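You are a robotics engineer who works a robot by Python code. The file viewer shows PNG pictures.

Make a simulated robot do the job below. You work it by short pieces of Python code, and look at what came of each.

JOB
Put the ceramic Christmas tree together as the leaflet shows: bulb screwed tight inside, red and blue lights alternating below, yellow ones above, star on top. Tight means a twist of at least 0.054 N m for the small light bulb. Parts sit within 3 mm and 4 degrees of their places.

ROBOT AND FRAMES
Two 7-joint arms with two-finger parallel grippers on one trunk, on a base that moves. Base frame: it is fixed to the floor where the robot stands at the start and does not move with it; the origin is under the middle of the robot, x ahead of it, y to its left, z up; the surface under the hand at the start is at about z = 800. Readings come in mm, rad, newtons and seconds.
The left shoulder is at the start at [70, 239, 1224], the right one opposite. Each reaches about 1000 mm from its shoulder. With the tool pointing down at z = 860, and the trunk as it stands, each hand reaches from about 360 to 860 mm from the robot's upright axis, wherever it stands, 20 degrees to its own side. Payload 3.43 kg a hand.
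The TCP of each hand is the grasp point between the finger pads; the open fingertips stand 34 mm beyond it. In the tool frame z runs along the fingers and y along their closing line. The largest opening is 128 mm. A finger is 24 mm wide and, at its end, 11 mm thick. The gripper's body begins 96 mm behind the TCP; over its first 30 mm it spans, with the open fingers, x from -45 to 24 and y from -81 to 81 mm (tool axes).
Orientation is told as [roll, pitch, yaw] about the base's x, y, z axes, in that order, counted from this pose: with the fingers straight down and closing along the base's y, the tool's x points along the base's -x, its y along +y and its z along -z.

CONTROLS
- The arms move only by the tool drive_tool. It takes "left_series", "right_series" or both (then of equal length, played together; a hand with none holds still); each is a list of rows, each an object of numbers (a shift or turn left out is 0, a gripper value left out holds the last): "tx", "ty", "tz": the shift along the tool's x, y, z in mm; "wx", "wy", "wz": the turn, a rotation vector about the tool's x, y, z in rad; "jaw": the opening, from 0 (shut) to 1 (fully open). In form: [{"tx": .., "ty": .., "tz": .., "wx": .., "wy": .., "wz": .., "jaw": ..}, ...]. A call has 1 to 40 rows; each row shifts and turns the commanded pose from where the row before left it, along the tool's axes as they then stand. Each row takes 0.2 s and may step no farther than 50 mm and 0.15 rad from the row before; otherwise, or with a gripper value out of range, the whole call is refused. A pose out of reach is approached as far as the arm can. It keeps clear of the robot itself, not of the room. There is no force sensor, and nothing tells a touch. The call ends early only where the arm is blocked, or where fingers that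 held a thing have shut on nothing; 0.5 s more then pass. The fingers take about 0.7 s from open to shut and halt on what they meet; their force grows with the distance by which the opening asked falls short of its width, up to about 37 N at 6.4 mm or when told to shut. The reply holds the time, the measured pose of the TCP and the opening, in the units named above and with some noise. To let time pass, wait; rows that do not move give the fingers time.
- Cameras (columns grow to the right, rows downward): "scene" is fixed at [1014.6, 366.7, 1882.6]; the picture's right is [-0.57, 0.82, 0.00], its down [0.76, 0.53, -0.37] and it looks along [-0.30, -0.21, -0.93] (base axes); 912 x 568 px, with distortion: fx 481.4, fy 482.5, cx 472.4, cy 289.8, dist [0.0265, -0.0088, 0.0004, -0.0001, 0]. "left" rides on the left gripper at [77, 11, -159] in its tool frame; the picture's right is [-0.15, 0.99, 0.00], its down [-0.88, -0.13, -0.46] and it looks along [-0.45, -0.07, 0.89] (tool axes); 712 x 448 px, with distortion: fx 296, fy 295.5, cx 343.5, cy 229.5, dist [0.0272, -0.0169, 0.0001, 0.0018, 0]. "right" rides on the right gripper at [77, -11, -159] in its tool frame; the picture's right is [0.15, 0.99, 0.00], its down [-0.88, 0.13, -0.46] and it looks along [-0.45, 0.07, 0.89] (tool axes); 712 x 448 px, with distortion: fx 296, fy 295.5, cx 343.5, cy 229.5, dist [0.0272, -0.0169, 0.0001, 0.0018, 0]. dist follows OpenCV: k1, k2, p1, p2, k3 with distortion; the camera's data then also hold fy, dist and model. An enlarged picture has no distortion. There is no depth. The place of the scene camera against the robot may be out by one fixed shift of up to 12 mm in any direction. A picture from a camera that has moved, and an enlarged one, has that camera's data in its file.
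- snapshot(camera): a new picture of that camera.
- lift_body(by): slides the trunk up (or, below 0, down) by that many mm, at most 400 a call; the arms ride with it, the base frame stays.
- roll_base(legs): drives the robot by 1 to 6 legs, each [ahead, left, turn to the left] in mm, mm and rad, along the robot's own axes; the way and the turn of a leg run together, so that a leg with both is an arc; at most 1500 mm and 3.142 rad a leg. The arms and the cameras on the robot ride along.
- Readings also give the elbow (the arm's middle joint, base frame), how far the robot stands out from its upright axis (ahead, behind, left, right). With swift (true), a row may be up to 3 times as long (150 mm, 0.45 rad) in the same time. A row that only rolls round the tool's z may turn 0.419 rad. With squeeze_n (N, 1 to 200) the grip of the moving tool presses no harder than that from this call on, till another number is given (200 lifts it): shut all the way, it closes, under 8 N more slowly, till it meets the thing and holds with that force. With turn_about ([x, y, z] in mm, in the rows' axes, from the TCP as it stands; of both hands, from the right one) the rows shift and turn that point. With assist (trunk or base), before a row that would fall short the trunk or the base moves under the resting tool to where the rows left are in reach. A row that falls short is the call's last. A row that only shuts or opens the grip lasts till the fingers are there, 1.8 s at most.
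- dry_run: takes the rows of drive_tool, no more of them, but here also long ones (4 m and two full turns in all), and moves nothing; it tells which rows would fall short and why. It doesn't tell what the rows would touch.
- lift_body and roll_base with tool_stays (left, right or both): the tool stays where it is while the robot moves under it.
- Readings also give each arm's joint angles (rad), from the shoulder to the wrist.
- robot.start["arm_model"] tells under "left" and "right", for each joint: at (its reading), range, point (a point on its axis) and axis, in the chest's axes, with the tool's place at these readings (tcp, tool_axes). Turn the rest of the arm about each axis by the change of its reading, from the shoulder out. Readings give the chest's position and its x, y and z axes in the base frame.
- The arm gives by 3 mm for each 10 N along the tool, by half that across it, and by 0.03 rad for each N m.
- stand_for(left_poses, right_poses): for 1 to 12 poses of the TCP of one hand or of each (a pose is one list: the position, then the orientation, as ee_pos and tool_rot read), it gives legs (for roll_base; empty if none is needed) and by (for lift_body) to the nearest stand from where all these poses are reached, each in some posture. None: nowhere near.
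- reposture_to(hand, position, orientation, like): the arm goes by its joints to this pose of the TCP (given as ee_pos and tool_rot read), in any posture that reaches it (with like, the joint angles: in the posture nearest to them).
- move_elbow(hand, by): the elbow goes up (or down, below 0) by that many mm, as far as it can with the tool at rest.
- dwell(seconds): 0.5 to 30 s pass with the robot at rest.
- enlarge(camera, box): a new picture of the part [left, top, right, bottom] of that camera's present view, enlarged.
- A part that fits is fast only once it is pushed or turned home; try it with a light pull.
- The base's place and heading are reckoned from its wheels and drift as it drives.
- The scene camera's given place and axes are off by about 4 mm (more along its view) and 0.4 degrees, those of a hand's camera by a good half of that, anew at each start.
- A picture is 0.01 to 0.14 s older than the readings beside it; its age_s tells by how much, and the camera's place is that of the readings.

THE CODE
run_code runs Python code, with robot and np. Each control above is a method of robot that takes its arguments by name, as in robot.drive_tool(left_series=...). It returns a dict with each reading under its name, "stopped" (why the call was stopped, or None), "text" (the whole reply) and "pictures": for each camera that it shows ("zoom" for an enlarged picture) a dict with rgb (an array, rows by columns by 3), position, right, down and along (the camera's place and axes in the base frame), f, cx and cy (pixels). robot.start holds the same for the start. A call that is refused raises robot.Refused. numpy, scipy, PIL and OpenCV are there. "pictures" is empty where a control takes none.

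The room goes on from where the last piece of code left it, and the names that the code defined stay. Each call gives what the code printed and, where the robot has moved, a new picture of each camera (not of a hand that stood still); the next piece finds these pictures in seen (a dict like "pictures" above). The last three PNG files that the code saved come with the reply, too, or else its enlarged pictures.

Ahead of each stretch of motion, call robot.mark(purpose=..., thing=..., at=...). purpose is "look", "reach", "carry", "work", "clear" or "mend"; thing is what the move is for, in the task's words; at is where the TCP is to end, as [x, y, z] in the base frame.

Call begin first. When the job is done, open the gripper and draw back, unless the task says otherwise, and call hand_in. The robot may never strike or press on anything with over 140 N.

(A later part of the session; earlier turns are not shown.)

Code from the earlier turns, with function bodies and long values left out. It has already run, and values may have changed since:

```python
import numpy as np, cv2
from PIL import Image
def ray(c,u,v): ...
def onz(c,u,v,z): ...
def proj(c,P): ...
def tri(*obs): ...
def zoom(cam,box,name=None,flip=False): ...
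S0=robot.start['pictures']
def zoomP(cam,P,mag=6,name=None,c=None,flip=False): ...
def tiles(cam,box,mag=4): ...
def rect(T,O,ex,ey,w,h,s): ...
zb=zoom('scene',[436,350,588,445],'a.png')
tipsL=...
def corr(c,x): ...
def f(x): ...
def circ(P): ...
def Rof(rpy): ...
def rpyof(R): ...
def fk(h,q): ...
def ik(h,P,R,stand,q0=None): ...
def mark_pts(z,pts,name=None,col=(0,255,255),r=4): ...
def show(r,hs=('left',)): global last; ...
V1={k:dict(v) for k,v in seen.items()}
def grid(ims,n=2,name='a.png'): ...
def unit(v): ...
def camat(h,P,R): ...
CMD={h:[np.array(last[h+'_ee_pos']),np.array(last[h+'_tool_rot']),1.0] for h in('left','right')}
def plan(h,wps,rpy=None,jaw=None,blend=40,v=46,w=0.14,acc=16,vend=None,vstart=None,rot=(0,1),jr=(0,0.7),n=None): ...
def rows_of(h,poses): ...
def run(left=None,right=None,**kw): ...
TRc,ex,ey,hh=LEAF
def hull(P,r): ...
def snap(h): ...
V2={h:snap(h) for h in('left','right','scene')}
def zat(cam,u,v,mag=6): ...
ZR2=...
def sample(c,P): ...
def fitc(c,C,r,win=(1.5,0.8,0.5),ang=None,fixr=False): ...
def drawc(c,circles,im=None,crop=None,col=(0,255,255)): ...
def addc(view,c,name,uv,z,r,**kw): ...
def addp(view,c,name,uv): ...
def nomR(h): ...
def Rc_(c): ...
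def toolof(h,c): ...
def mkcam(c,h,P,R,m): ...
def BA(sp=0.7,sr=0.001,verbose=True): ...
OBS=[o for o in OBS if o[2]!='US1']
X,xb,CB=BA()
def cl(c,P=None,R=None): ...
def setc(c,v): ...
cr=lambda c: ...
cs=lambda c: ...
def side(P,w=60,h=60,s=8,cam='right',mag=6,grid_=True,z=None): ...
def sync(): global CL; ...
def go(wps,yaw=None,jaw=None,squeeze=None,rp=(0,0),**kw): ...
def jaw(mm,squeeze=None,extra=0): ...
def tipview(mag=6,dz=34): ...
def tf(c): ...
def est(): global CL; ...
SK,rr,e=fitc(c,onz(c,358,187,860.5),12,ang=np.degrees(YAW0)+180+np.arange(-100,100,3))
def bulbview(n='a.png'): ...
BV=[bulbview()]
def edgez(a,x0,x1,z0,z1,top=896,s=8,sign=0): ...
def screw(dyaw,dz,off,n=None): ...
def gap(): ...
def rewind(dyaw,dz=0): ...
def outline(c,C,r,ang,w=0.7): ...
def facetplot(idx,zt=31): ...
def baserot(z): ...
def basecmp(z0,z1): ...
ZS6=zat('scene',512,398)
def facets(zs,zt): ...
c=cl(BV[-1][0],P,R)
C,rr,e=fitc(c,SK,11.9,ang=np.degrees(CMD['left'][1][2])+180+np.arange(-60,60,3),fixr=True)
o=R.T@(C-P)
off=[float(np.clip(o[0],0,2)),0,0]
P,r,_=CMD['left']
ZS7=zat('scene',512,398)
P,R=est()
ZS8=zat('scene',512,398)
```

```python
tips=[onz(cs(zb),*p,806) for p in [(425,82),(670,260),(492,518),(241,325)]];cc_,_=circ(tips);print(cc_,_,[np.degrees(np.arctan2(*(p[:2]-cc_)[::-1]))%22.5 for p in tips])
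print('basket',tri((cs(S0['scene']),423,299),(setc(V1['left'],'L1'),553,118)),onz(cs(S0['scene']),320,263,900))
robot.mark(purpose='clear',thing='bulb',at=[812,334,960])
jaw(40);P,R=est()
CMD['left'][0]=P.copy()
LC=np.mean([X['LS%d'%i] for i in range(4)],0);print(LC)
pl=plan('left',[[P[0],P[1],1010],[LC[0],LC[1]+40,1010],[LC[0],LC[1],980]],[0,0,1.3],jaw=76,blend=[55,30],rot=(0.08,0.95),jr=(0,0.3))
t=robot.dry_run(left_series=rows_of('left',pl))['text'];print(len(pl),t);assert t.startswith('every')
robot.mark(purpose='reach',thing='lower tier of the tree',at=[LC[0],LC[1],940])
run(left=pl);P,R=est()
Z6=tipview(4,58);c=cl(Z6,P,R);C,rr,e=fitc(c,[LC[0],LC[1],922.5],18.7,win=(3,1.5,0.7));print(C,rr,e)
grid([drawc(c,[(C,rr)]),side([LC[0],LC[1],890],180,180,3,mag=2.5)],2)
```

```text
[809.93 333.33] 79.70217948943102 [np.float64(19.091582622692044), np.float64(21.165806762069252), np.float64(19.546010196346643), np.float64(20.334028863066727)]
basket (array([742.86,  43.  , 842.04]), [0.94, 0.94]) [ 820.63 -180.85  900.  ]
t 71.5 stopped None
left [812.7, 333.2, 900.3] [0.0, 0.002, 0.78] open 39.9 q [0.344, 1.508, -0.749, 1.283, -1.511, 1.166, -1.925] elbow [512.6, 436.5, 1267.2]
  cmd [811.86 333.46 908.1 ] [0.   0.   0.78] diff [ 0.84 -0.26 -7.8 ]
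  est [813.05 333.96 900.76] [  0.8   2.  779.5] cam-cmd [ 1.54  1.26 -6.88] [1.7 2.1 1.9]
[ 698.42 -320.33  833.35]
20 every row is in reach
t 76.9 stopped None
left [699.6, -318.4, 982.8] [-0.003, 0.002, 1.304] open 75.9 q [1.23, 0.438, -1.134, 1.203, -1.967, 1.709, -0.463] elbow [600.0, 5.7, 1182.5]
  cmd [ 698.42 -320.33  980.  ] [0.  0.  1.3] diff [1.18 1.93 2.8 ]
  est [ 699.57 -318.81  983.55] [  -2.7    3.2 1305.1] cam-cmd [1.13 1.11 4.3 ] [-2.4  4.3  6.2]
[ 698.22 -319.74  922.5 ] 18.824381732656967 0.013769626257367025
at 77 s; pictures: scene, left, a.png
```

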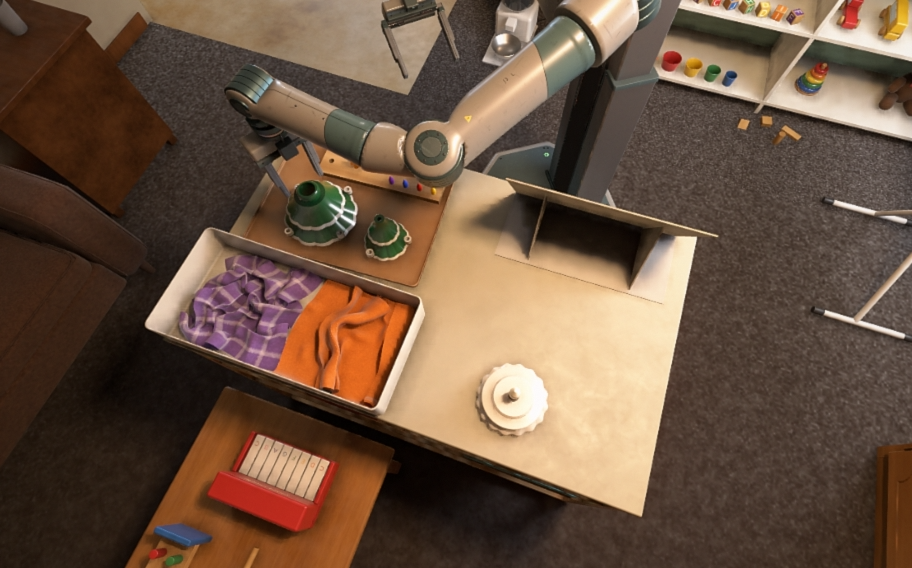

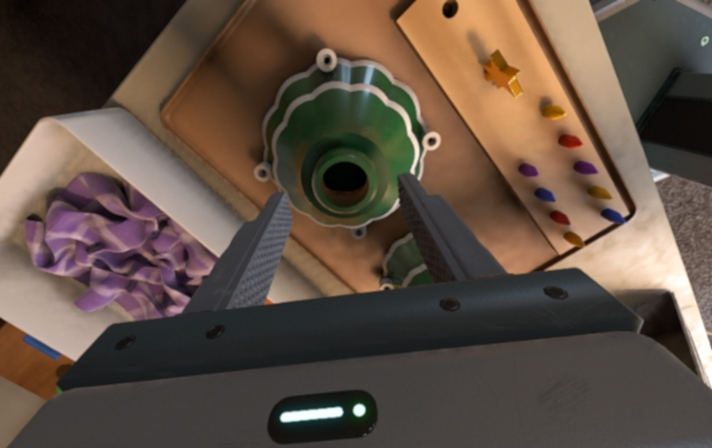

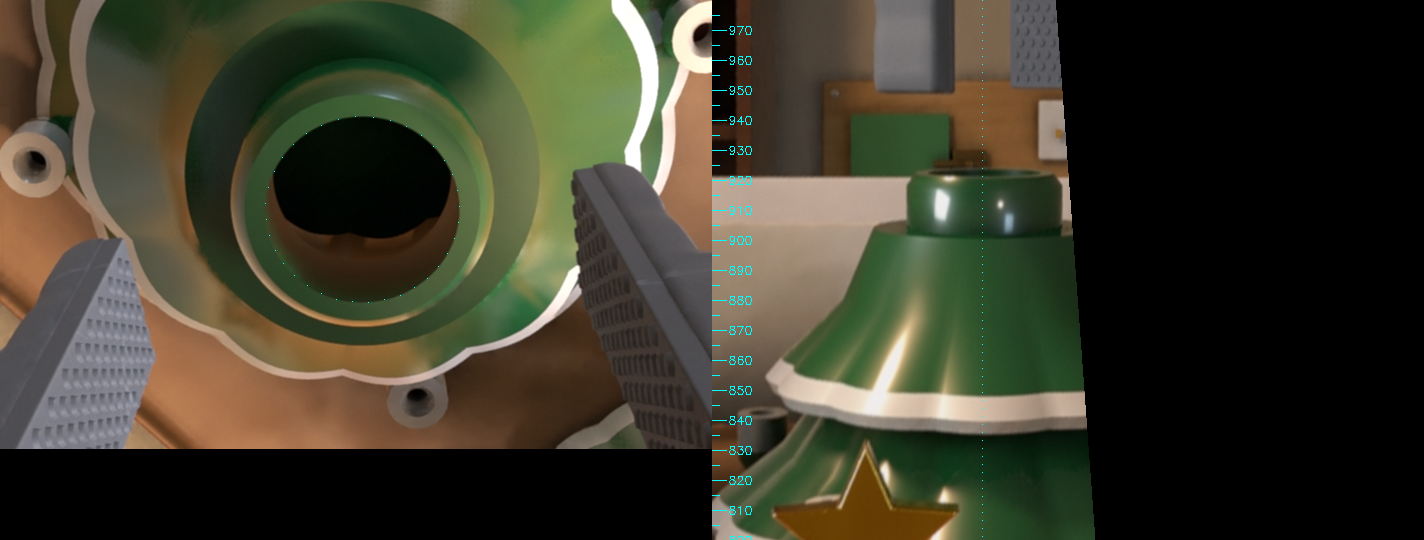

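```python
ims=[];P3,R3=P.copy(),R.copy();c0=cl(CL,P,R)
def zP(p,mag=6): return zat('left',*proj(cl(CL,P,R),np.array(p,float)),mag)
for i in range(4):
    n='LS%d'%i;z=zP(X[n]);c=cl(z,P,R);C,rr,e=fitc(c,X[n],9.0);print(n,C,rr,e);OBS.append(('L3',z,n,proj(c,C)))
c=cl(Z6,P,R);C,rr,e=fitc(c,[LC[0],LC[1],922.5],18.7,win=(3,1.5,0.7));OBS.append(('L3',Z6,'Ltop',proj(c,C)));NECK=C
OBS=[o for o in OBS if (o[0],o[2])!=('L1','Ltop')]
ZL3=[zP([540,-335,842]),zP(X['R1']-[0,0,10],5),zP(X['R2']-[12,0,10],4.5)]
grid([mark_pts(cl(z,P,R),[X[k] for k in tipsL]) for z in ZL3]+[ZR2['star']],2)
print('basket',tri((cs(S0['scene']),209,228),(c0,47,118)))
ZSb=zat('scene',512,398);Image.fromarray(ZSb['rgb']).save('b.png')
```

```text
LS0 [ 719.03 -232.69  833.34] 8.971522233839417 0.03161097647223924
LS1 [ 610.99 -299.32  833.34] 8.978521471724813 0.02981482922716141
LS2 [ 677.69 -407.4   833.39] 9.005289565688567 0.028299557101018006
LS3 [ 785.95 -340.67  833.32] 8.979057751397079 0.028980671344274084
basket (array([ 897.85, -457.75,  890.56]), [1.66, 1.66])
at 77 s; pictures: a.png, b.png
```

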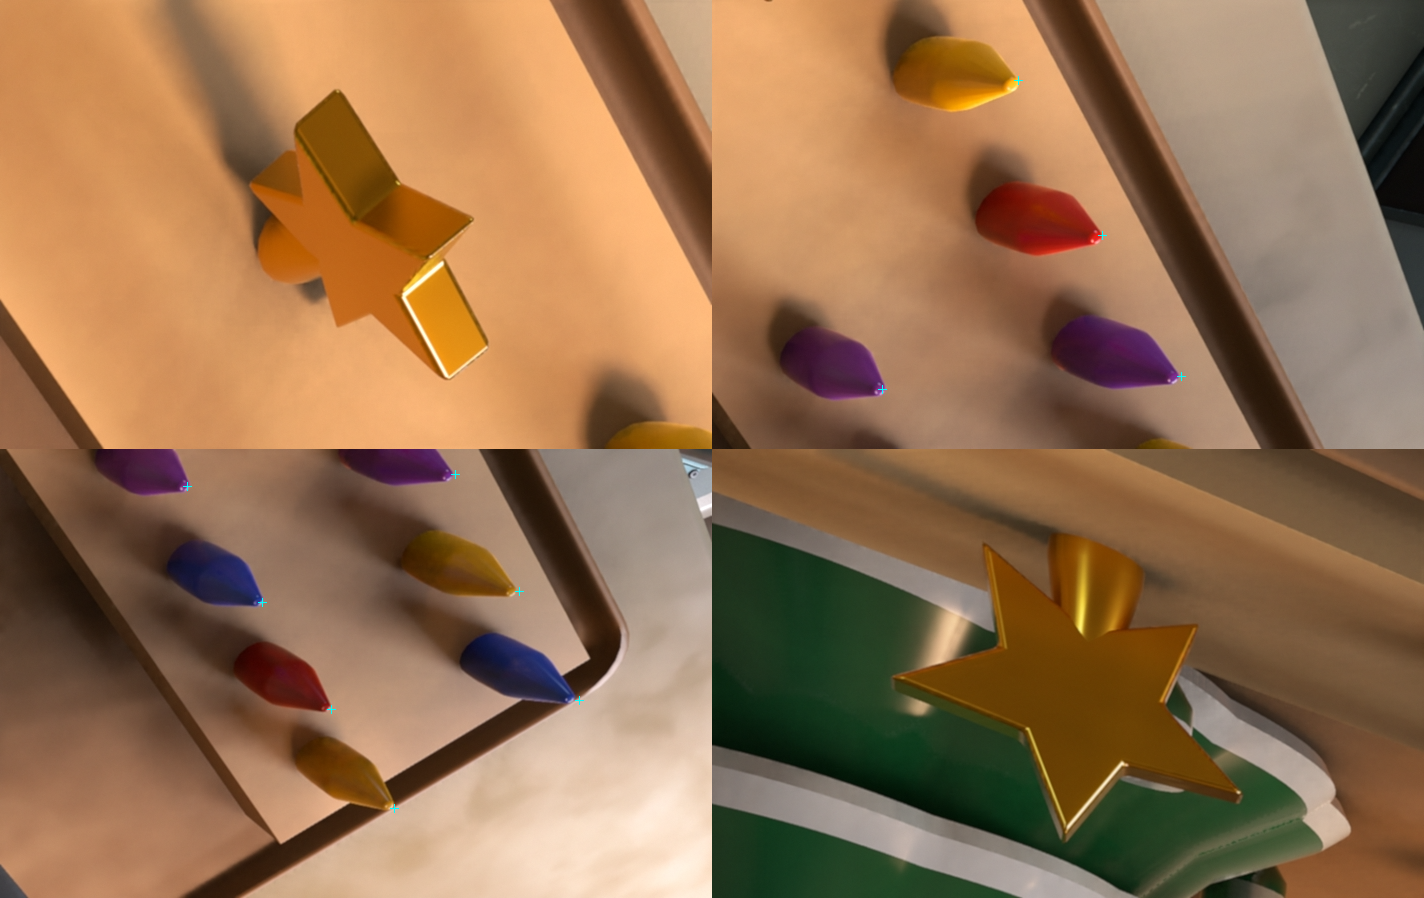

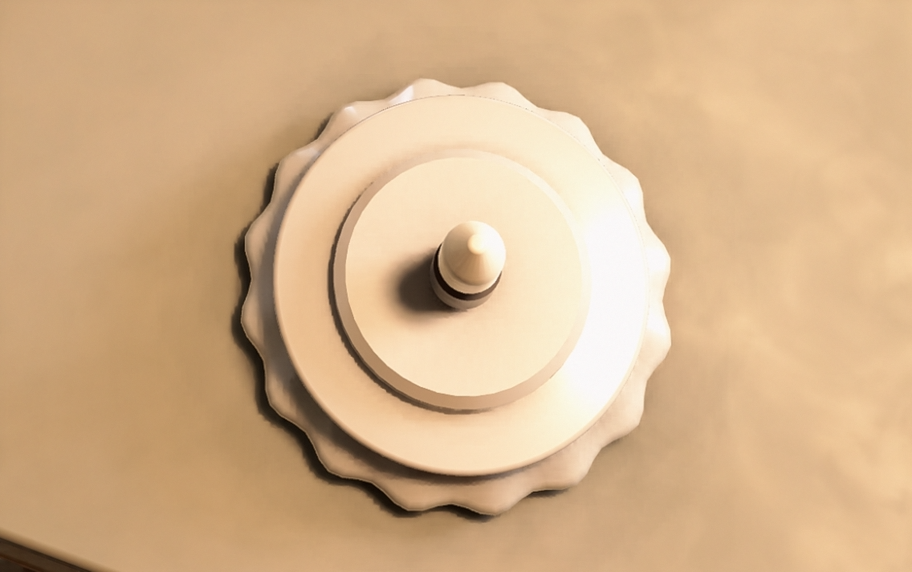

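```python
def resync(P,R=None,k=1.0):
    CMD['left'][0]=CMD['left'][0]+k*(P-CMD['left'][0])
resync(P)
tgt=np.array([698.3,-319.9,940.8])
pl=plan('left',[[tgt[0],tgt[1],965],tgt],[0,0,1.3],jaw=66,v=20,acc=10)
run(left=pl+[(tgt,pl[-1][1],0.0)],squeeze_n=25);P,R=est()
Z7=tipview(4,25);c=cl(Z7,P,R);C,rr,e=fitc(c,[LC[0],LC[1],922.5],18.7,win=(3,1.5,0.7));print(C,rr,e,'tool',R.T@(C-P))
LT={}
for i in(1,2,3):
    n='LS%d'%i;z=zP(X[n]);C2,r2,e=fitc(cl(z,P,R),X[n],9.0,win=(2.5,1,0.5));LT[n]=R.T@(C2-P);print(n,C2,r2,e,LT[n])
LT['neck']=R.T@(C-P)
grid([drawc(c,[(C,rr)]),side([LC[0],LC[1],910],90,90,5,mag=4)],2)
```

```text
t 79.2 stopped None
left [698.6, -320.8, 940.8] [-0.001, 0.002, 1.304] open 51.8 q [1.185, 0.422, -1.157, 1.162, -1.993, 1.641, -0.482] elbow [591.2, 5.9, 1168.5]
  cmd [ 698.3 -319.9  940.8] [0.  0.  1.3] diff [ 0.3 -0.9  0. ]
  est [ 697.85 -319.74  941.27] [   0.1    1.3 1305.4] cam-cmd [-1.2   1.22  0.94] [1.2 0.6 6.7]
[ 698.16 -318.9   922.5 ] 18.928955779719658 0.01850276564374707 tool [-0.92 -0.08 18.77]
LS1 [ 610.66 -298.45  833.34] 8.996189698523652 0.031024911848981037 [  2.19  89.71 107.94]
LS2 [ 677.63 -406.76  833.39] 9.018316250988924 0.027842266866395068 [ 89.14  -3.33 108.  ]
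LS3 [ 786.12 -339.73  833.32] 9.007009962187205 0.028226950522884542 [ -4.01 -90.43 107.94]
at 79 s; pictures: scene, left, a.png
```

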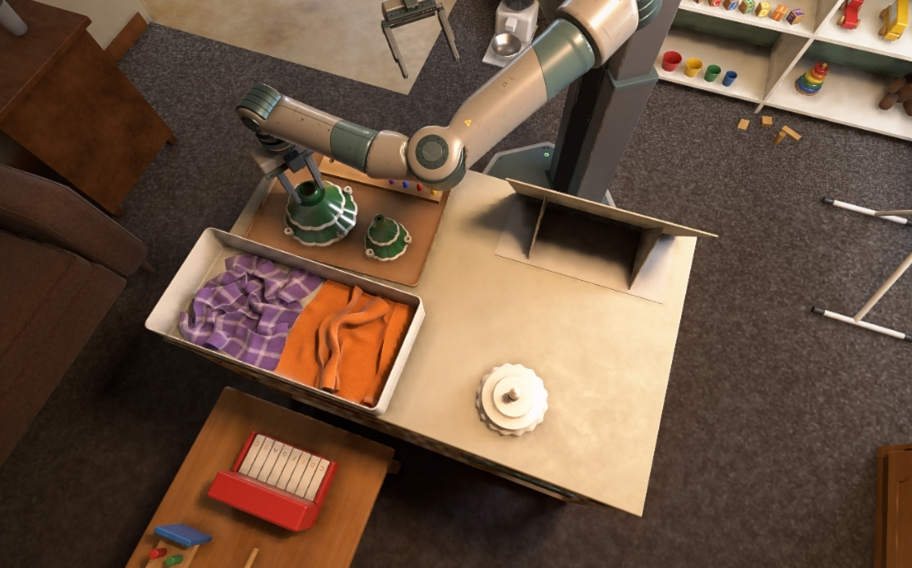

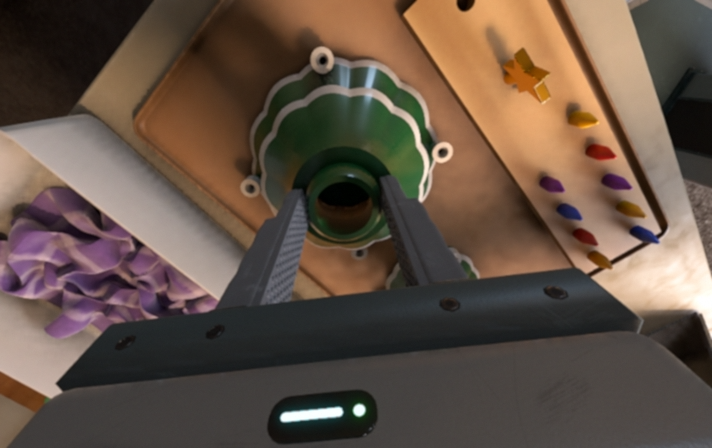

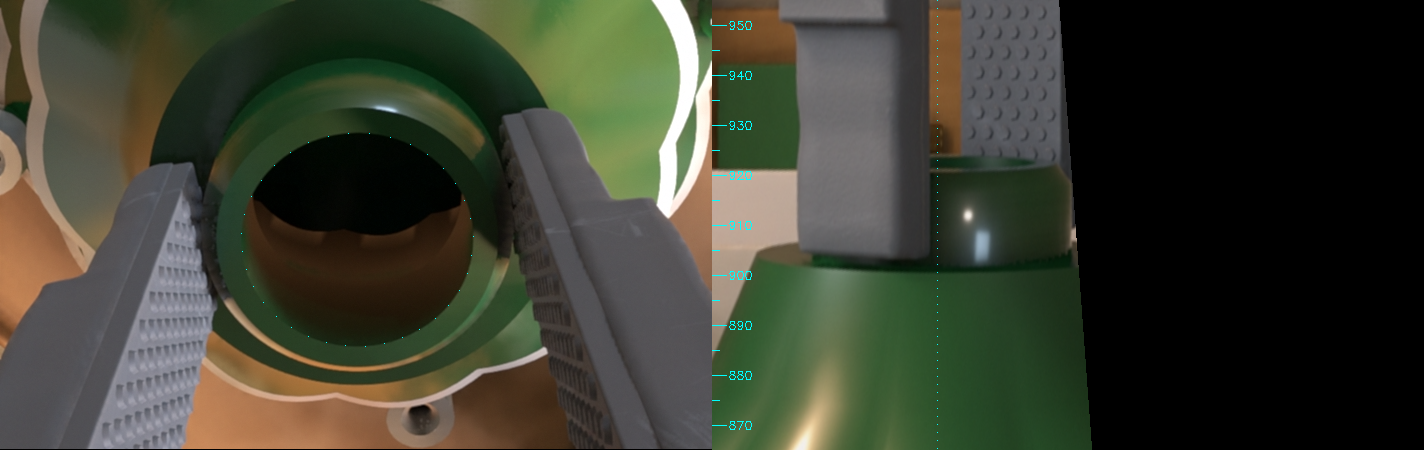

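```python
c=cs(ZSb);BC,rr,e=fitc(c,[811,333.5,843],41.8,win=(1.5,1,0.7));print('boss by scene',BC,rr,e,fitc(cs(zb),[811,333.5,843],41.8,win=(1.5,1,0.7)))
TC=np.array([811.4,333.7]);yw=0.965
Pc=CMD['left'][0];tgt=np.r_[TC,998]-Rof([0,0,yw])@np.array([-0.9,-0.2,0])
pl=plan('left',[[Pc[0],Pc[1],1080],[tgt[0],tgt[1],1080],tgt],[0,0,yw],blend=[55,30],rot=(0.15,0.85),v=40,acc=10,vend=(40,20))
t=robot.dry_run(left_series=rows_of('left',pl))['text'];print(len(pl),t);assert t.startswith('every')
robot.mark(purpose='carry',thing='lower tier of the tree',at=[811,333,967])
run(left=pl);P,R=est()
LT2={}
for n,r_ in(('LS1',9),('LS2',9),('LS3',9),('neck',18.9)):
    z=zP(P+R@LT[n],5);C2,r2,e=fitc(tf(z),LT[n],r_,win=(2.5,1,0.5));LT2[n]=C2;print(n,C2,r2,e,C2-LT[n])
ctr=(LT2['LS1']+LT2['LS3'])/2;ax=unit(ctr-LT2['neck']);bot=ctr+ax*28.5;print('bottom centre',P+R@bot,'axis',R@ax*1000)
Image.fromarray(side([TC[0],TC[1],880],260,190,4.5,mag=5)).save('a.png');ZSc=zat('scene',512,392);Image.fromarray(ZSc['rgb']).save('b.png')
```

```text
boss by scene [810.56 333.07 843.  ] 41.89096189783028 0.023157881667138724 (array([811.12, 333.03, 843.  ]), np.float64(41.89307370272828), 0.02499430179976514)
26 every row is in reach
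t 85.8 stopped None
left [806.4, 333.4, 994.4] [-0.003, -0.001, 0.967] open 51.8 q [0.981, 1.621, -1.23, 1.407, -1.503, 1.325, -1.689] elbow [495.4, 454.9, 1309.3]
  cmd [810.72 333.07 998.  ] [0.   0.   0.96] diff [-4.32  0.33 -3.6 ]
  est [806.45 332.56 995.12] [ -1.9  -1.3 966.3] cam-cmd [-4.23 -1.36 -2.16] [-0.8 -1.6  0.6]
LS1 [  2.26  89.65 107.94] 9.006869714100517 0.021191799574886778 [ 0.07 -0.06  0.  ]
LS2 [ 89.22  -3.32 108.  ] 9.01438220710167 0.03186950060803717 [0.08 0.01 0.  ]
LS3 [ -3.87 -90.41 107.94] 8.9586956242217 0.023291295702405596 [0.13 0.02 0.  ]
neck [-0.91 -0.11 18.77] 19.028792243014664 0.017434553291337807 [ 0.01 -0.02  0.  ]
bottom centre [807.59 332.94 858.68] axis [   4.2    -2.6  -999.99]
at 86 s; pictures: scene, left, a.png, b.png
```

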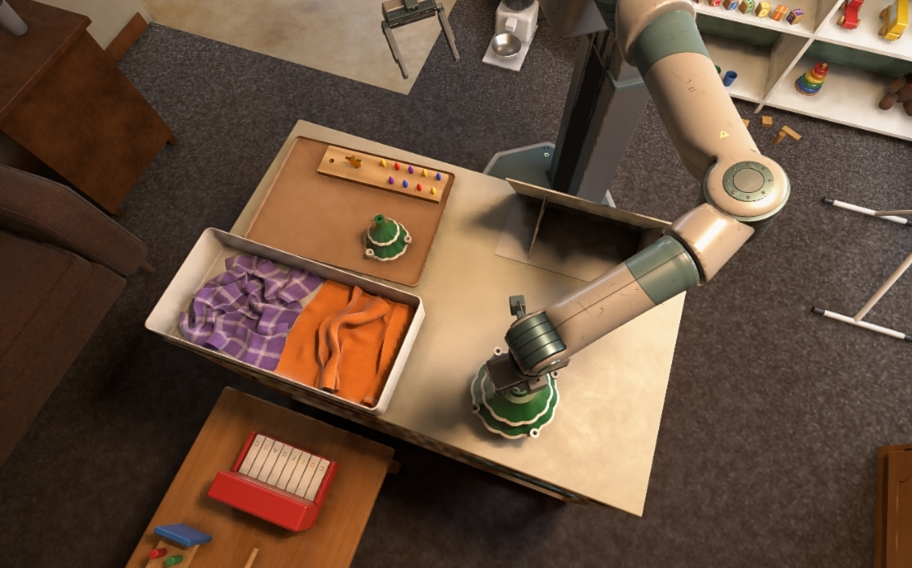

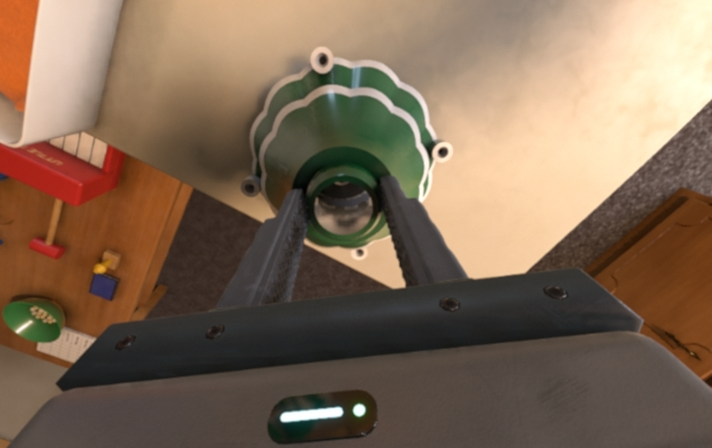

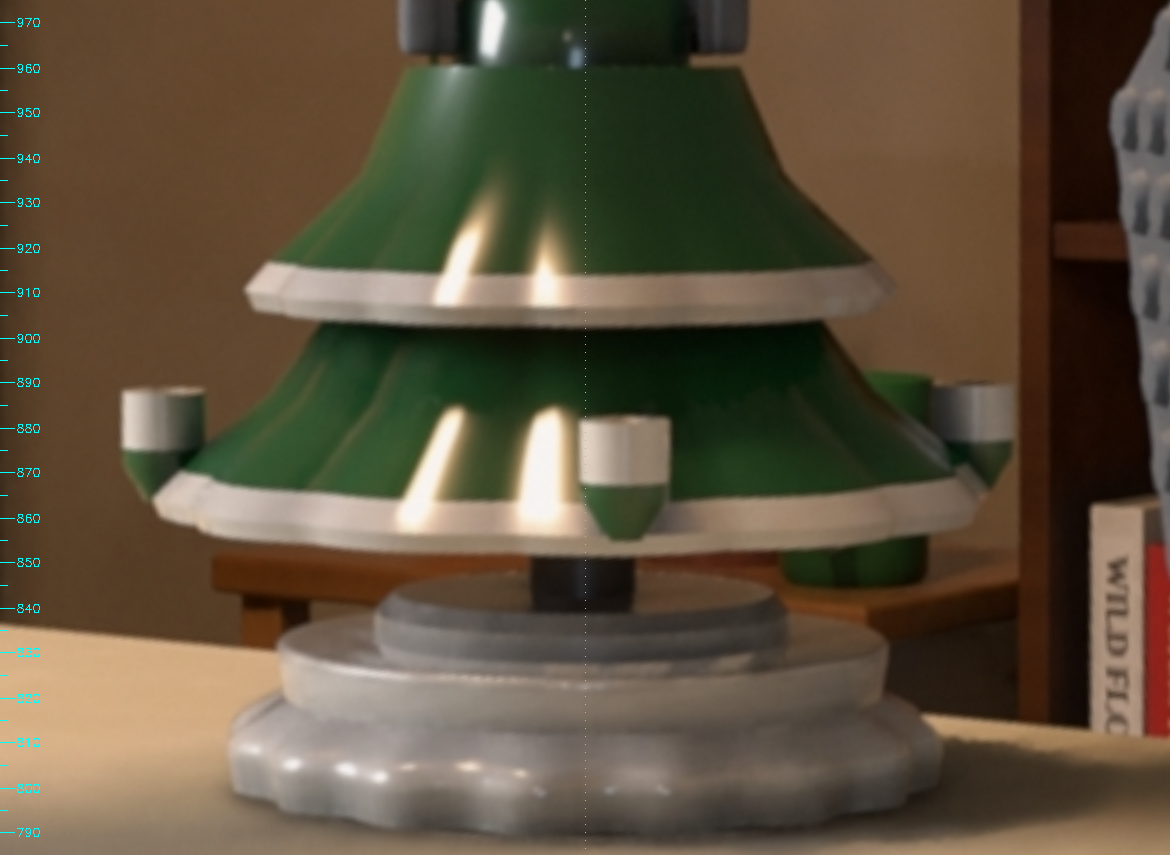

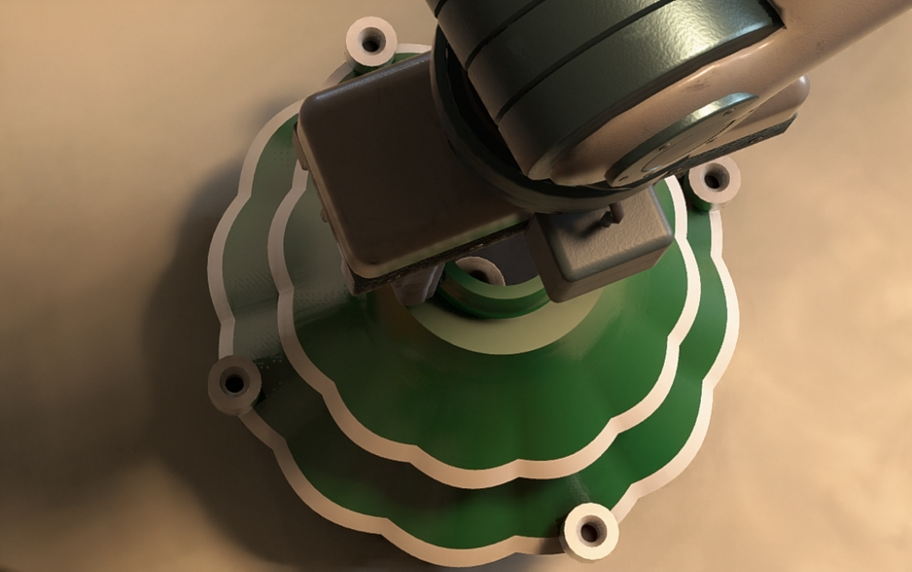

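```python
c=cs(ZSc);SS=[fitc(c,onz(c,*uv,887.3),9.0)[0] for uv in[(371,41),(715,180),(591,531),(234,381)]];m=np.mean(SS,0);print(SS,m,circ(SS))
d=BC[:2]-m[:2];print('move',d,'side',d@[0.777,-0.63],'by hand readings',np.array([810.9,333.7])-(P+R@bot)[:2])
assert abs(d@[0.777,-0.63]-3.0)<1.2
d=d+0.5*(3.0-d@[0.777,-0.63])*np.array([0.777,-0.63])
resync(P);Pc=CMD['left'][0].copy()
go([Pc+[d[0],d[1],-8],Pc+[d[0],d[1],-22]],v=5,acc=4,blend=4);P,R=est()
ZSd=zat('scene',512,392);c=cs(ZSd);SS=[fitc(c,s+[d[0],d[1],-22],9.0,win=(2.5,1,.5))[0] for s in SS];print(np.mean(SS,0),circ(SS))
Image.fromarray(side([TC[0],TC[1],880],260,190,4.5,mag=5)).save('a.png')
```

```text
[array([758.61, 256.72, 887.3 ]), array([731.27, 380.85, 887.3 ]), array([855.54, 408.23, 887.3 ]), array([882.87, 284.06, 887.3 ])] [807.07 332.46 887.3 ] (array([807.08, 332.47]), np.float64(89.93168490713033))
move [3.49 0.61] side 2.3277878162018775 by hand readings [3.31 0.76]
rows 6
t 87.3 stopped None
left [811.8, 333.2, 971.4] [-0.003, -0.001, 0.967] open 51.8 q [0.953, 1.599, -1.25, 1.372, -1.497, 1.278, -1.705] elbow [503.7, 450.3, 1301.8]
  cmd [810.2  332.96 973.12] [0.   0.   0.96] diff [ 1.6   0.24 -1.72]
  est [811.54 333.74 972.57] [ -2.1  -2.  966.4] cam-cmd [1.07 1.31 0.63] [-1.2 -3.1  0.8]
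[811.03 332.59 865.3 ] (array([811.04, 332.57]), np.float64(89.94436863209182))
at 87 s; pictures: scene, left, a.png
```

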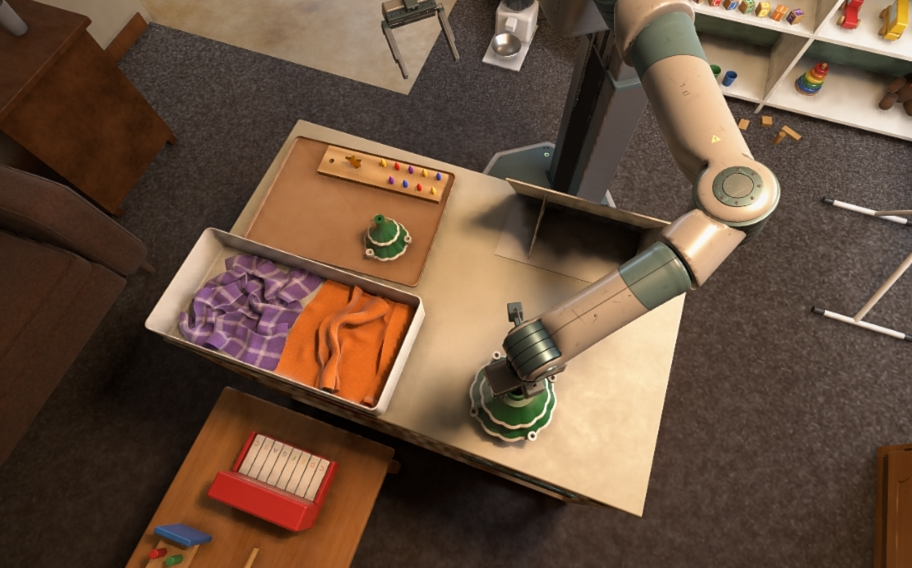

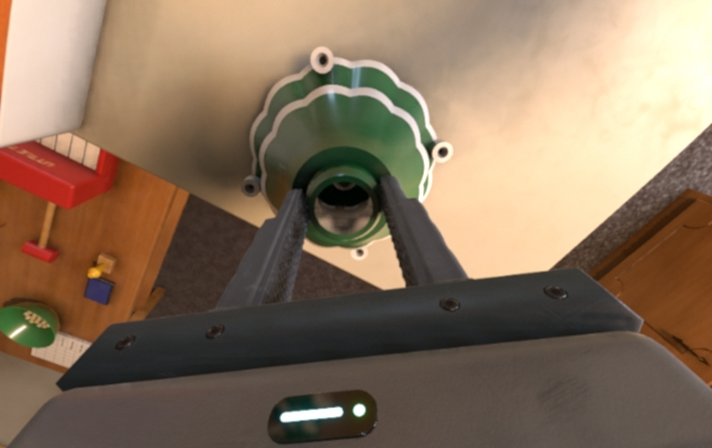

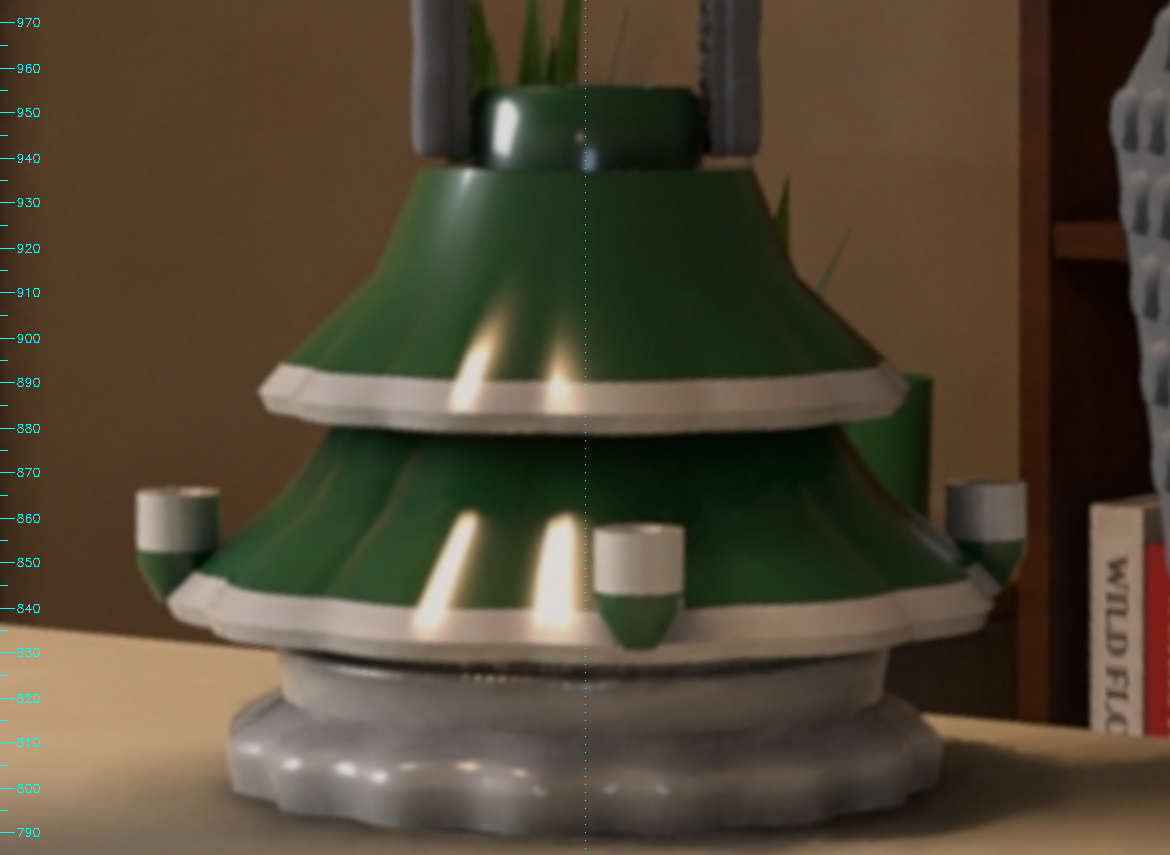

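```python
Pc=CMD['left'][0].copy()
go([Pc+[-0.2,0.2,-10.5]],v=4,acc=3);P,R=est()
Image.fromarray(side([TC[0],TC[1],880],260,190,4.5,mag=5)).save('a.png')
```

```text
rows 4
t 88.3 stopped None
left [811.0, 332.3, 967.9] [-0.001, -0.001, 0.967] open 51.8 q [0.944, 1.59, -1.253, 1.358, -1.494, 1.269, -1.712] elbow [501.7, 448.5, 1300.7]
  cmd [810.   333.16 962.62] [0.   0.   0.96] diff [ 1.   -0.86  5.28]
  est [810.49 332.59 967.99] [ -0.8  -1.  966.7] cam-cmd [-0.02 -0.27  5.46] [-0.7 -1.   1.4]
at 88 s; pictures: scene, left, a.png
```

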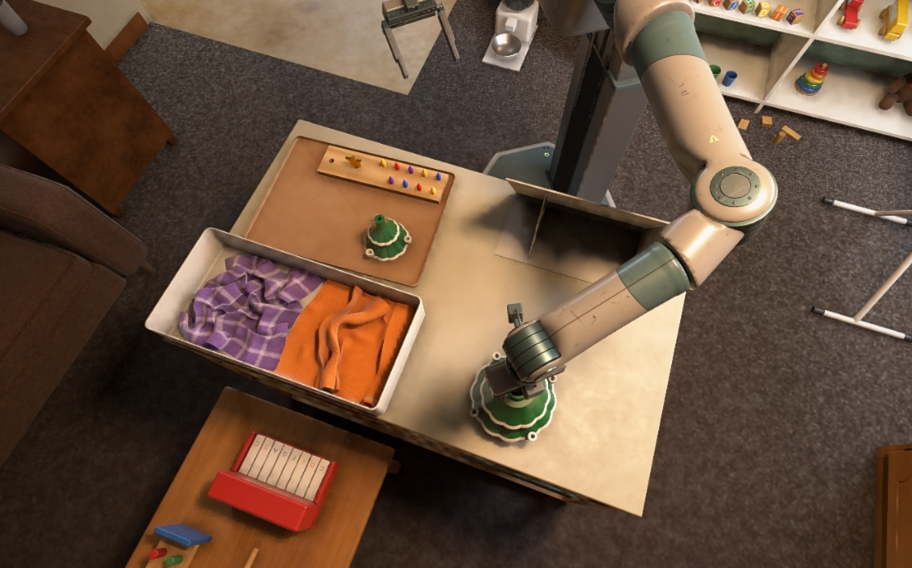

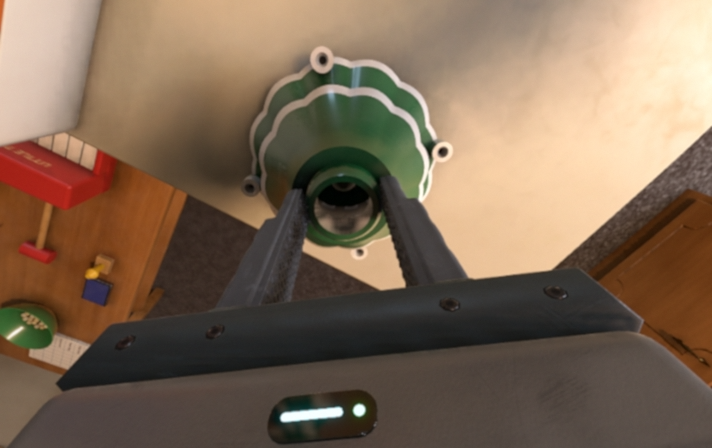

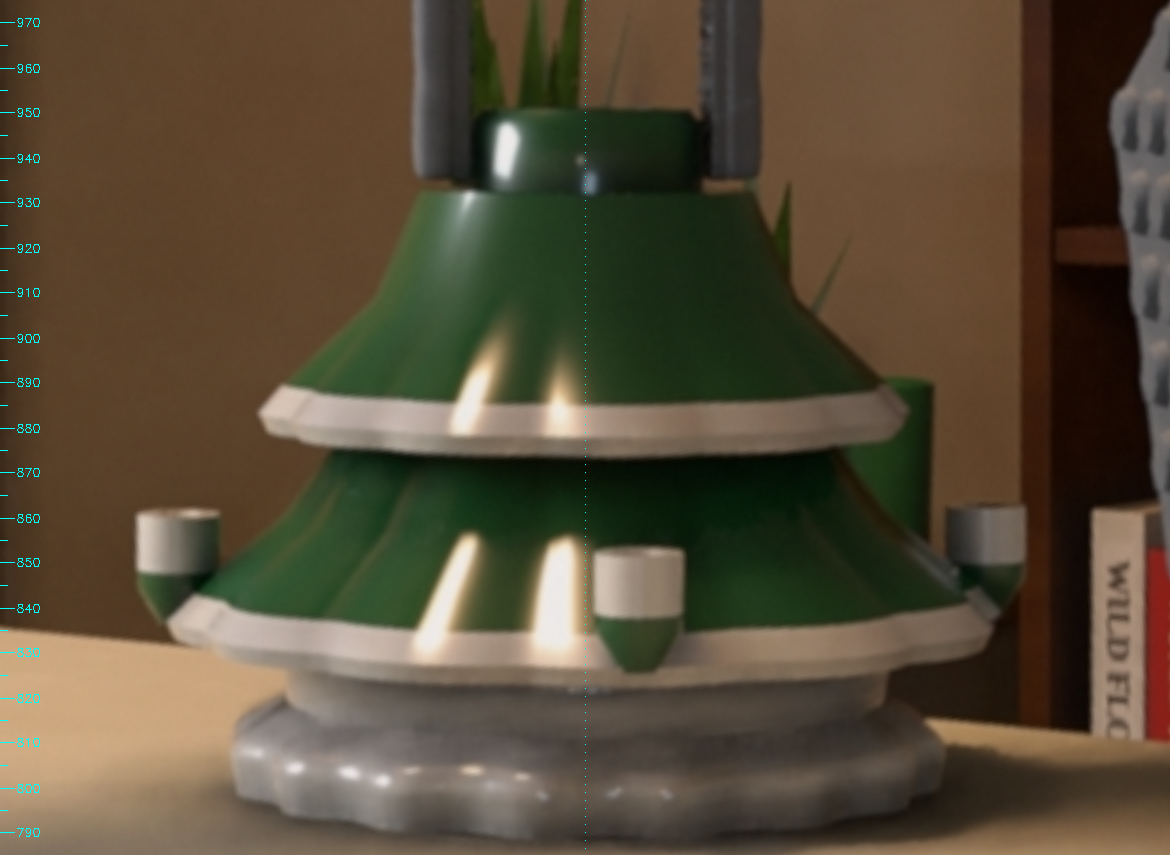

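```python
def sideraw(P=None,mag=5): return cr(zat('right',*proj(cr(V2['right']),np.array([TC[0],TC[1],880]) if P is None else np.array(P,float)),mag))
def shift(za,zb_,P,w,h,s=6):
    a=cv2.cvtColor(side(P,w,h,s,grid_=False,z=za),cv2.COLOR_RGB2GRAY).astype(np.float32);b=cv2.cvtColor(side(P,w+16,h+16,s,grid_=False,z=zb_),cv2.COLOR_RGB2GRAY).astype(np.float32)
    m=cv2.matchTemplate(b,a,cv2.TM_CCOEFF_NORMED);j,i=np.unravel_index(m.argmax(),m.shape);i=np.clip(i,1,m.shape[1]-2);j=np.clip(j,1,m.shape[0]-2)
    dx=(m[j,i-1]-m[j,i+1])/(2*(m[j,i-1]-2*m[j,i]+m[j,i+1]));dy=(m[j-1,i]-m[j+1,i])/(2*(m[j-1,i]-2*m[j,i]+m[j+1,i]))
    return np.array([(i+dx)/s-8,8-(j+dy)/s,m[j,i]])
def tiercmp(za,zb_):
    print('tier',shift(za,zb_,[*TC,885],150,40),'base',shift(za,zb_,[*TC,800],165,22),'room',shift(za,zb_,[*(TC+np.array([.777,-.63])*104),905],24,50))
sA=sideraw()
robot.mark(purpose='work',thing='lower tier of the tree',at=[811,333,967])
go([CMD['left'][0]+[0,0,-4]],v=3,acc=3);P,R=est();sB=sideraw();tiercmp(sA,sB)
```

```text
rows 3
t 89.1 stopped None
left [810.9, 332.3, 967.9] [-0.001, -0.001, 0.967] open 51.8 q [0.942, 1.587, -1.253, 1.351, -1.494, 1.269, -1.716] elbow [502.8, 447.9, 1300.0]
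  cmd [810.   333.16 958.62] [0.   0.   0.96] diff [ 0.9  -0.86  9.28]
  est [810.39 332.61 967.98] [ -0.9  -1.5 966.8] cam-cmd [-0.11 -0.24  9.45] [-0.8 -2.   1.6]
tier [ 0.11 -0.34  1.  ] base [ 0.1  -0.29  1.  ] room [-0.02 -0.52  1.  ]
at 89 s; pictures: scene, 250_zoom.png, 253_zoom.png
```

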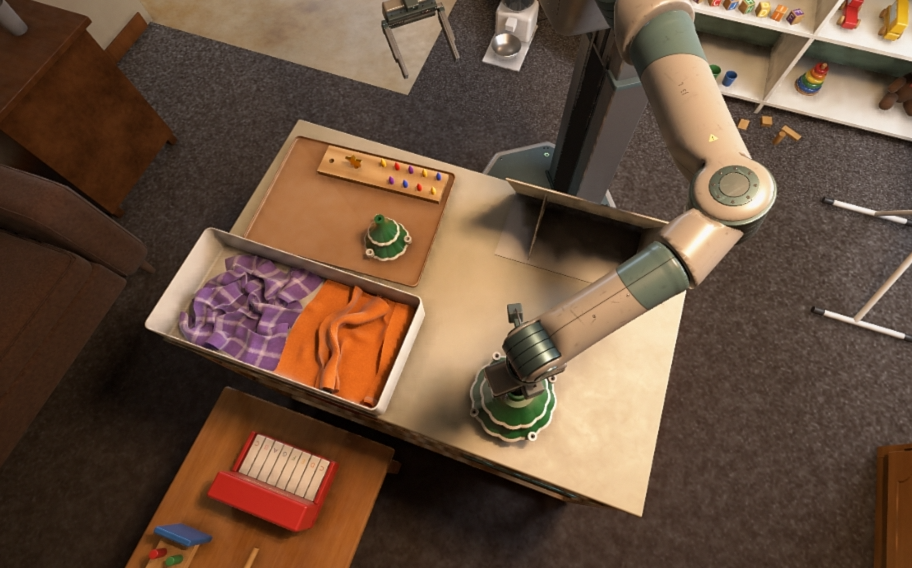

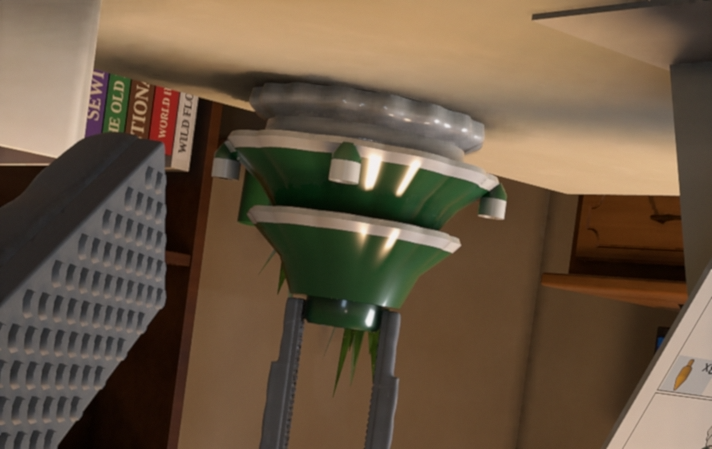

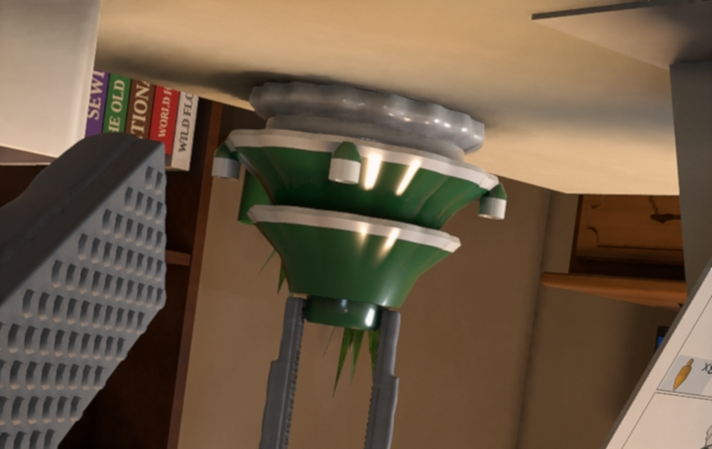

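```python
STAND=(0,-1,-0.704,1307)
LP=np.array([X['leafTR']-ex*a+ey*b for a in np.arange(0,430,10) for b in np.arange(0,120,20)])
def segd(a,b,Pts):
    t=np.clip((Pts-a)@(b-a)/((b-a)@(b-a)),0,1);return np.linalg.norm(Pts-a-t[:,None]*(b-a),axis=1).min()
def predict(pl,q=None,verbose=False):
    q=np.array(last['left_joint angles'] if q is None else q);m=1e9
    for p,rr,_ in pl:
        q,e,pts=ik('left',p,Rof(rr),STAND,q);d=min(segd(pts[1],pts[3],LP),segd(pts[3],pts[4],LP),segd(pts[4],pts[5],LP));m=min(m,d)
        if verbose: print(p.round(),q,pts[3].round(),round(d))
    print('predicted end',q,'elbow',pts[3].round(),'least axis distance to leaflet',round(m));return q,m
def fetchplan(k,yaw,zt=1010,zh=905,jw=27):
    Pc=CMD['left'][0];L=X[k]
    return plan('left',[[Pc[0],Pc[1],zt],[730,60,zt],[L[0],L[1],min(zt,985)],[L[0],L[1],zh]],[0,0,yaw],jaw=jw,blend=[15,150,60],rot=(0.12,0.9),jr=(0.2,0.8))
for k in('R1','R2','B1','Y3'):
    pl=fetchplan(k,1.0,zh=857);print(k);q,m=predict(pl,verbose=k=='B1')
```

```text
R1
predicted end [ 0.99  0.56 -1.38  1.87 -2.07  1.59 -0.18] elbow [ 583.   82. 1102.] least axis distance to leaflet 73
R2
predicted end [ 0.93  0.77 -1.35  2.04 -2.08  1.56 -0.22] elbow [ 591.  171. 1113.] least axis distance to leaflet 92
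B1
[810. 333. 967.] [ 0.95  1.58 -1.25  1.35 -1.49  1.28 -1.72] [ 505.  446. 1297.] 233
[810. 333. 991.] [ 0.97  1.6  -1.22  1.36 -1.5   1.34 -1.72] [ 502.  450. 1303.] 237
[ 803.  308. 1010.] [ 1.    1.6  -1.19  1.43 -1.53  1.39 -1.64] [ 501.  450. 1305.] 238
[ 790.  265. 1010.] [ 1.01  1.58 -1.18  1.53 -1.56  1.41 -1.51] [ 508.  444. 1300.] 235
[ 778.  222. 1010.] [ 1.02  1.54 -1.16  1.62 -1.59  1.44 -1.39] [ 518.  434. 1292.] 229
[ 765.  180. 1010.] [ 1.04  1.49 -1.16  1.69 -1.62  1.47 -1.28] [ 530.  420. 1283.] 223
[ 748.  138. 1009.] [ 1.06  1.44 -1.15  1.76 -1.65  1.5  -1.16] [ 542.  405. 1273.] 216
[ 726.   99. 1008.] [ 1.07  1.39 -1.15  1.83 -1.67  1.52 -1.04] [ 553.  389. 1264.] 210
[ 700.   62. 1007.] [ 1.08  1.33 -1.15  1.9  -1.7   1.55 -0.91] [ 564.  371. 1254.] 204
[ 671.   29. 1004.] [ 1.08  1.28 -1.16  1.98 -1.72  1.57 -0.78] [ 574.  353. 1245.] 198
[ 637.   -1. 1002.] [ 1.08  1.22 -1.17  2.06 -1.74  1.6  -0.65] [ 583.  333. 1234.] 191
[601. -27. 999.] [ 1.08  1.16 -1.18  2.14 -1.76  1.62 -0.51] [ 592.  311. 1223.] 183
[564. -52. 995.] [ 1.08  1.09 -1.19  2.21 -1.78  1.65 -0.38] [ 600.  283. 1210.] 174
[527. -77. 992.] [ 1.09  1.   -1.21  2.27 -1.8   1.69 -0.24] [ 608.  249. 1195.] 163
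[ 490. -102.  989.] [ 1.09  0.9  -1.23  2.31 -1.82  1.73 -0.11] [ 612.  210. 1180.] 150
[ 457. -125.  970.] [ 1.06  0.81 -1.27  2.32 -1.88  1.75 -0.01] [ 610.  173. 1157.] 131
[ 445. -132.  928.] [ 0.99  0.77 -1.32  2.29 -1.98  1.71 -0.  ] [ 600.  166. 1132.] 103
[ 445. -132.  890.] [ 0.94  0.77 -1.36  2.24 -2.07  1.65 -0.04] [ 592.  172. 1115.] 82
[ 445. -132.  866.] [ 0.9   0.77 -1.38  2.2  -2.12  1.61 -0.06] [ 586.  175. 1104.] 71
[ 445. -132.  857.] [ 0.89  0.76 -1.39  2.19 -2.13  1.6  -0.07] [ 584.  176. 1101.] 68
predicted end [ 0.89  0.76 -1.39  2.19 -2.13  1.6  -0.07] elbow [ 584.  176. 1101.] least axis distance to leaflet 68
Y3
predicted end [ 0.89  0.84 -1.36  2.13 -2.1   1.55 -0.19] elbow [ 588.  204. 1116.] least axis distance to leaflet 78
at 89 s; pictures: none, as the robot has not moved
```

```python
robot.mark(purpose='clear',thing='lower tier of the tree',at=[810,333,1015])
Pc,r,_=CMD['left']
run(left=[(Pc+[0,0,4],r,None),(Pc+[0,0,8],r,None),(Pc+[0,0,8],r,68/128)]+[(Pc+[0,0,z],r,None) for z in(14,28,46,57)])
r_=robot.move_elbow(hand='left',by=90);show(r_);P,R=est();resync(P)
c=cs(zat('scene',512,392));TS=[]
for s in SS:
    p=np.r_[s[:2],860.05];z=zP(p);C,rr,e=fitc(cl(z,P,R),p,9.0,win=(2.5,1,.5));C2,r2,e2=fitc(c,p,9.0,win=(2.5,1,.5));print(C,round(rr,2),round(e,3),'scene',C2,round(r2,2),round(e2,3));TS.append(C)
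z=zP([*TC,949.2],4);print('neck',fitc(cl(z,P,R),[*TC,949.2],18.9,win=(3,1.5,0.7)),np.mean(TS,0),circ(TS))
for k in('R1','B1'): predict(fetchplan(k,1.0,zt=1020,zh=857))
sC=sideraw();tiercmp(sB,sC);Image.fromarray(side([TC[0],TC[1],880],260,190,4.5,z=sC)).save('a.png')
```

```text
t 91.2 stopped None
left [810.5, 334.0, 1016.2] [-0.005, -0.001, 0.966] open 68.0 q [0.984, 1.625, -1.178, 1.391, -1.504, 1.377, -1.705] elbow [496.3, 456.4, 1309.9]
  cmd [ 810.    333.16 1015.62] [0.   0.   0.96] diff [0.5  0.84 0.58]
t 94.0 stopped None
left [810.5, 333.9, 1016.0] [-0.003, 0.001, 0.966] open 68.0 q [0.984, 1.625, -1.178, 1.391, -1.504, 1.379, -1.705] elbow [496.3, 456.4, 1309.9]
  est [ 810.65  333.96 1016.41] [ -3.3   0.6 966.8] cam-cmd [0.79 0.87 1.21] [-3.6  0.1  2.5]
[762.8  257.83 860.05] 9.03 0.028 scene [762.04 257.34 860.05] 8.98 0.018
[735.58 382.58 860.05] 9.04 0.026 scene [734.64 381.72 860.05] 8.97 0.033
[860.3  409.73 860.05] 9.01 0.033 scene [859.06 409.11 860.05] 9.02 0.014
[887.62 285.07 860.05] 9.01 0.036 scene [886.45 284.82 860.05] 9.01 0.034
neck (array([811.67, 334.08, 949.2 ]), np.float64(19.040028617862774), 0.01887924376740102) [811.58 333.8  860.05] (array([811.57, 333.77]), np.float64(90.278048786622))
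predicted end [ 0.98  0.56 -1.36  1.87 -2.07  1.6  -0.19] elbow [ 581.   82. 1099.] least axis distance to leaflet 70
predicted end [ 0.88  0.76 -1.38  2.19 -2.14  1.61 -0.07] elbow [ 583.  177. 1098.] least axis distance to leaflet 66
tier [-0.59  0.89  1.  ] base [-0.59  0.79  1.  ] room [-0.19  1.3   1.  ]
at 94 s; pictures: scene, left, a.png
```

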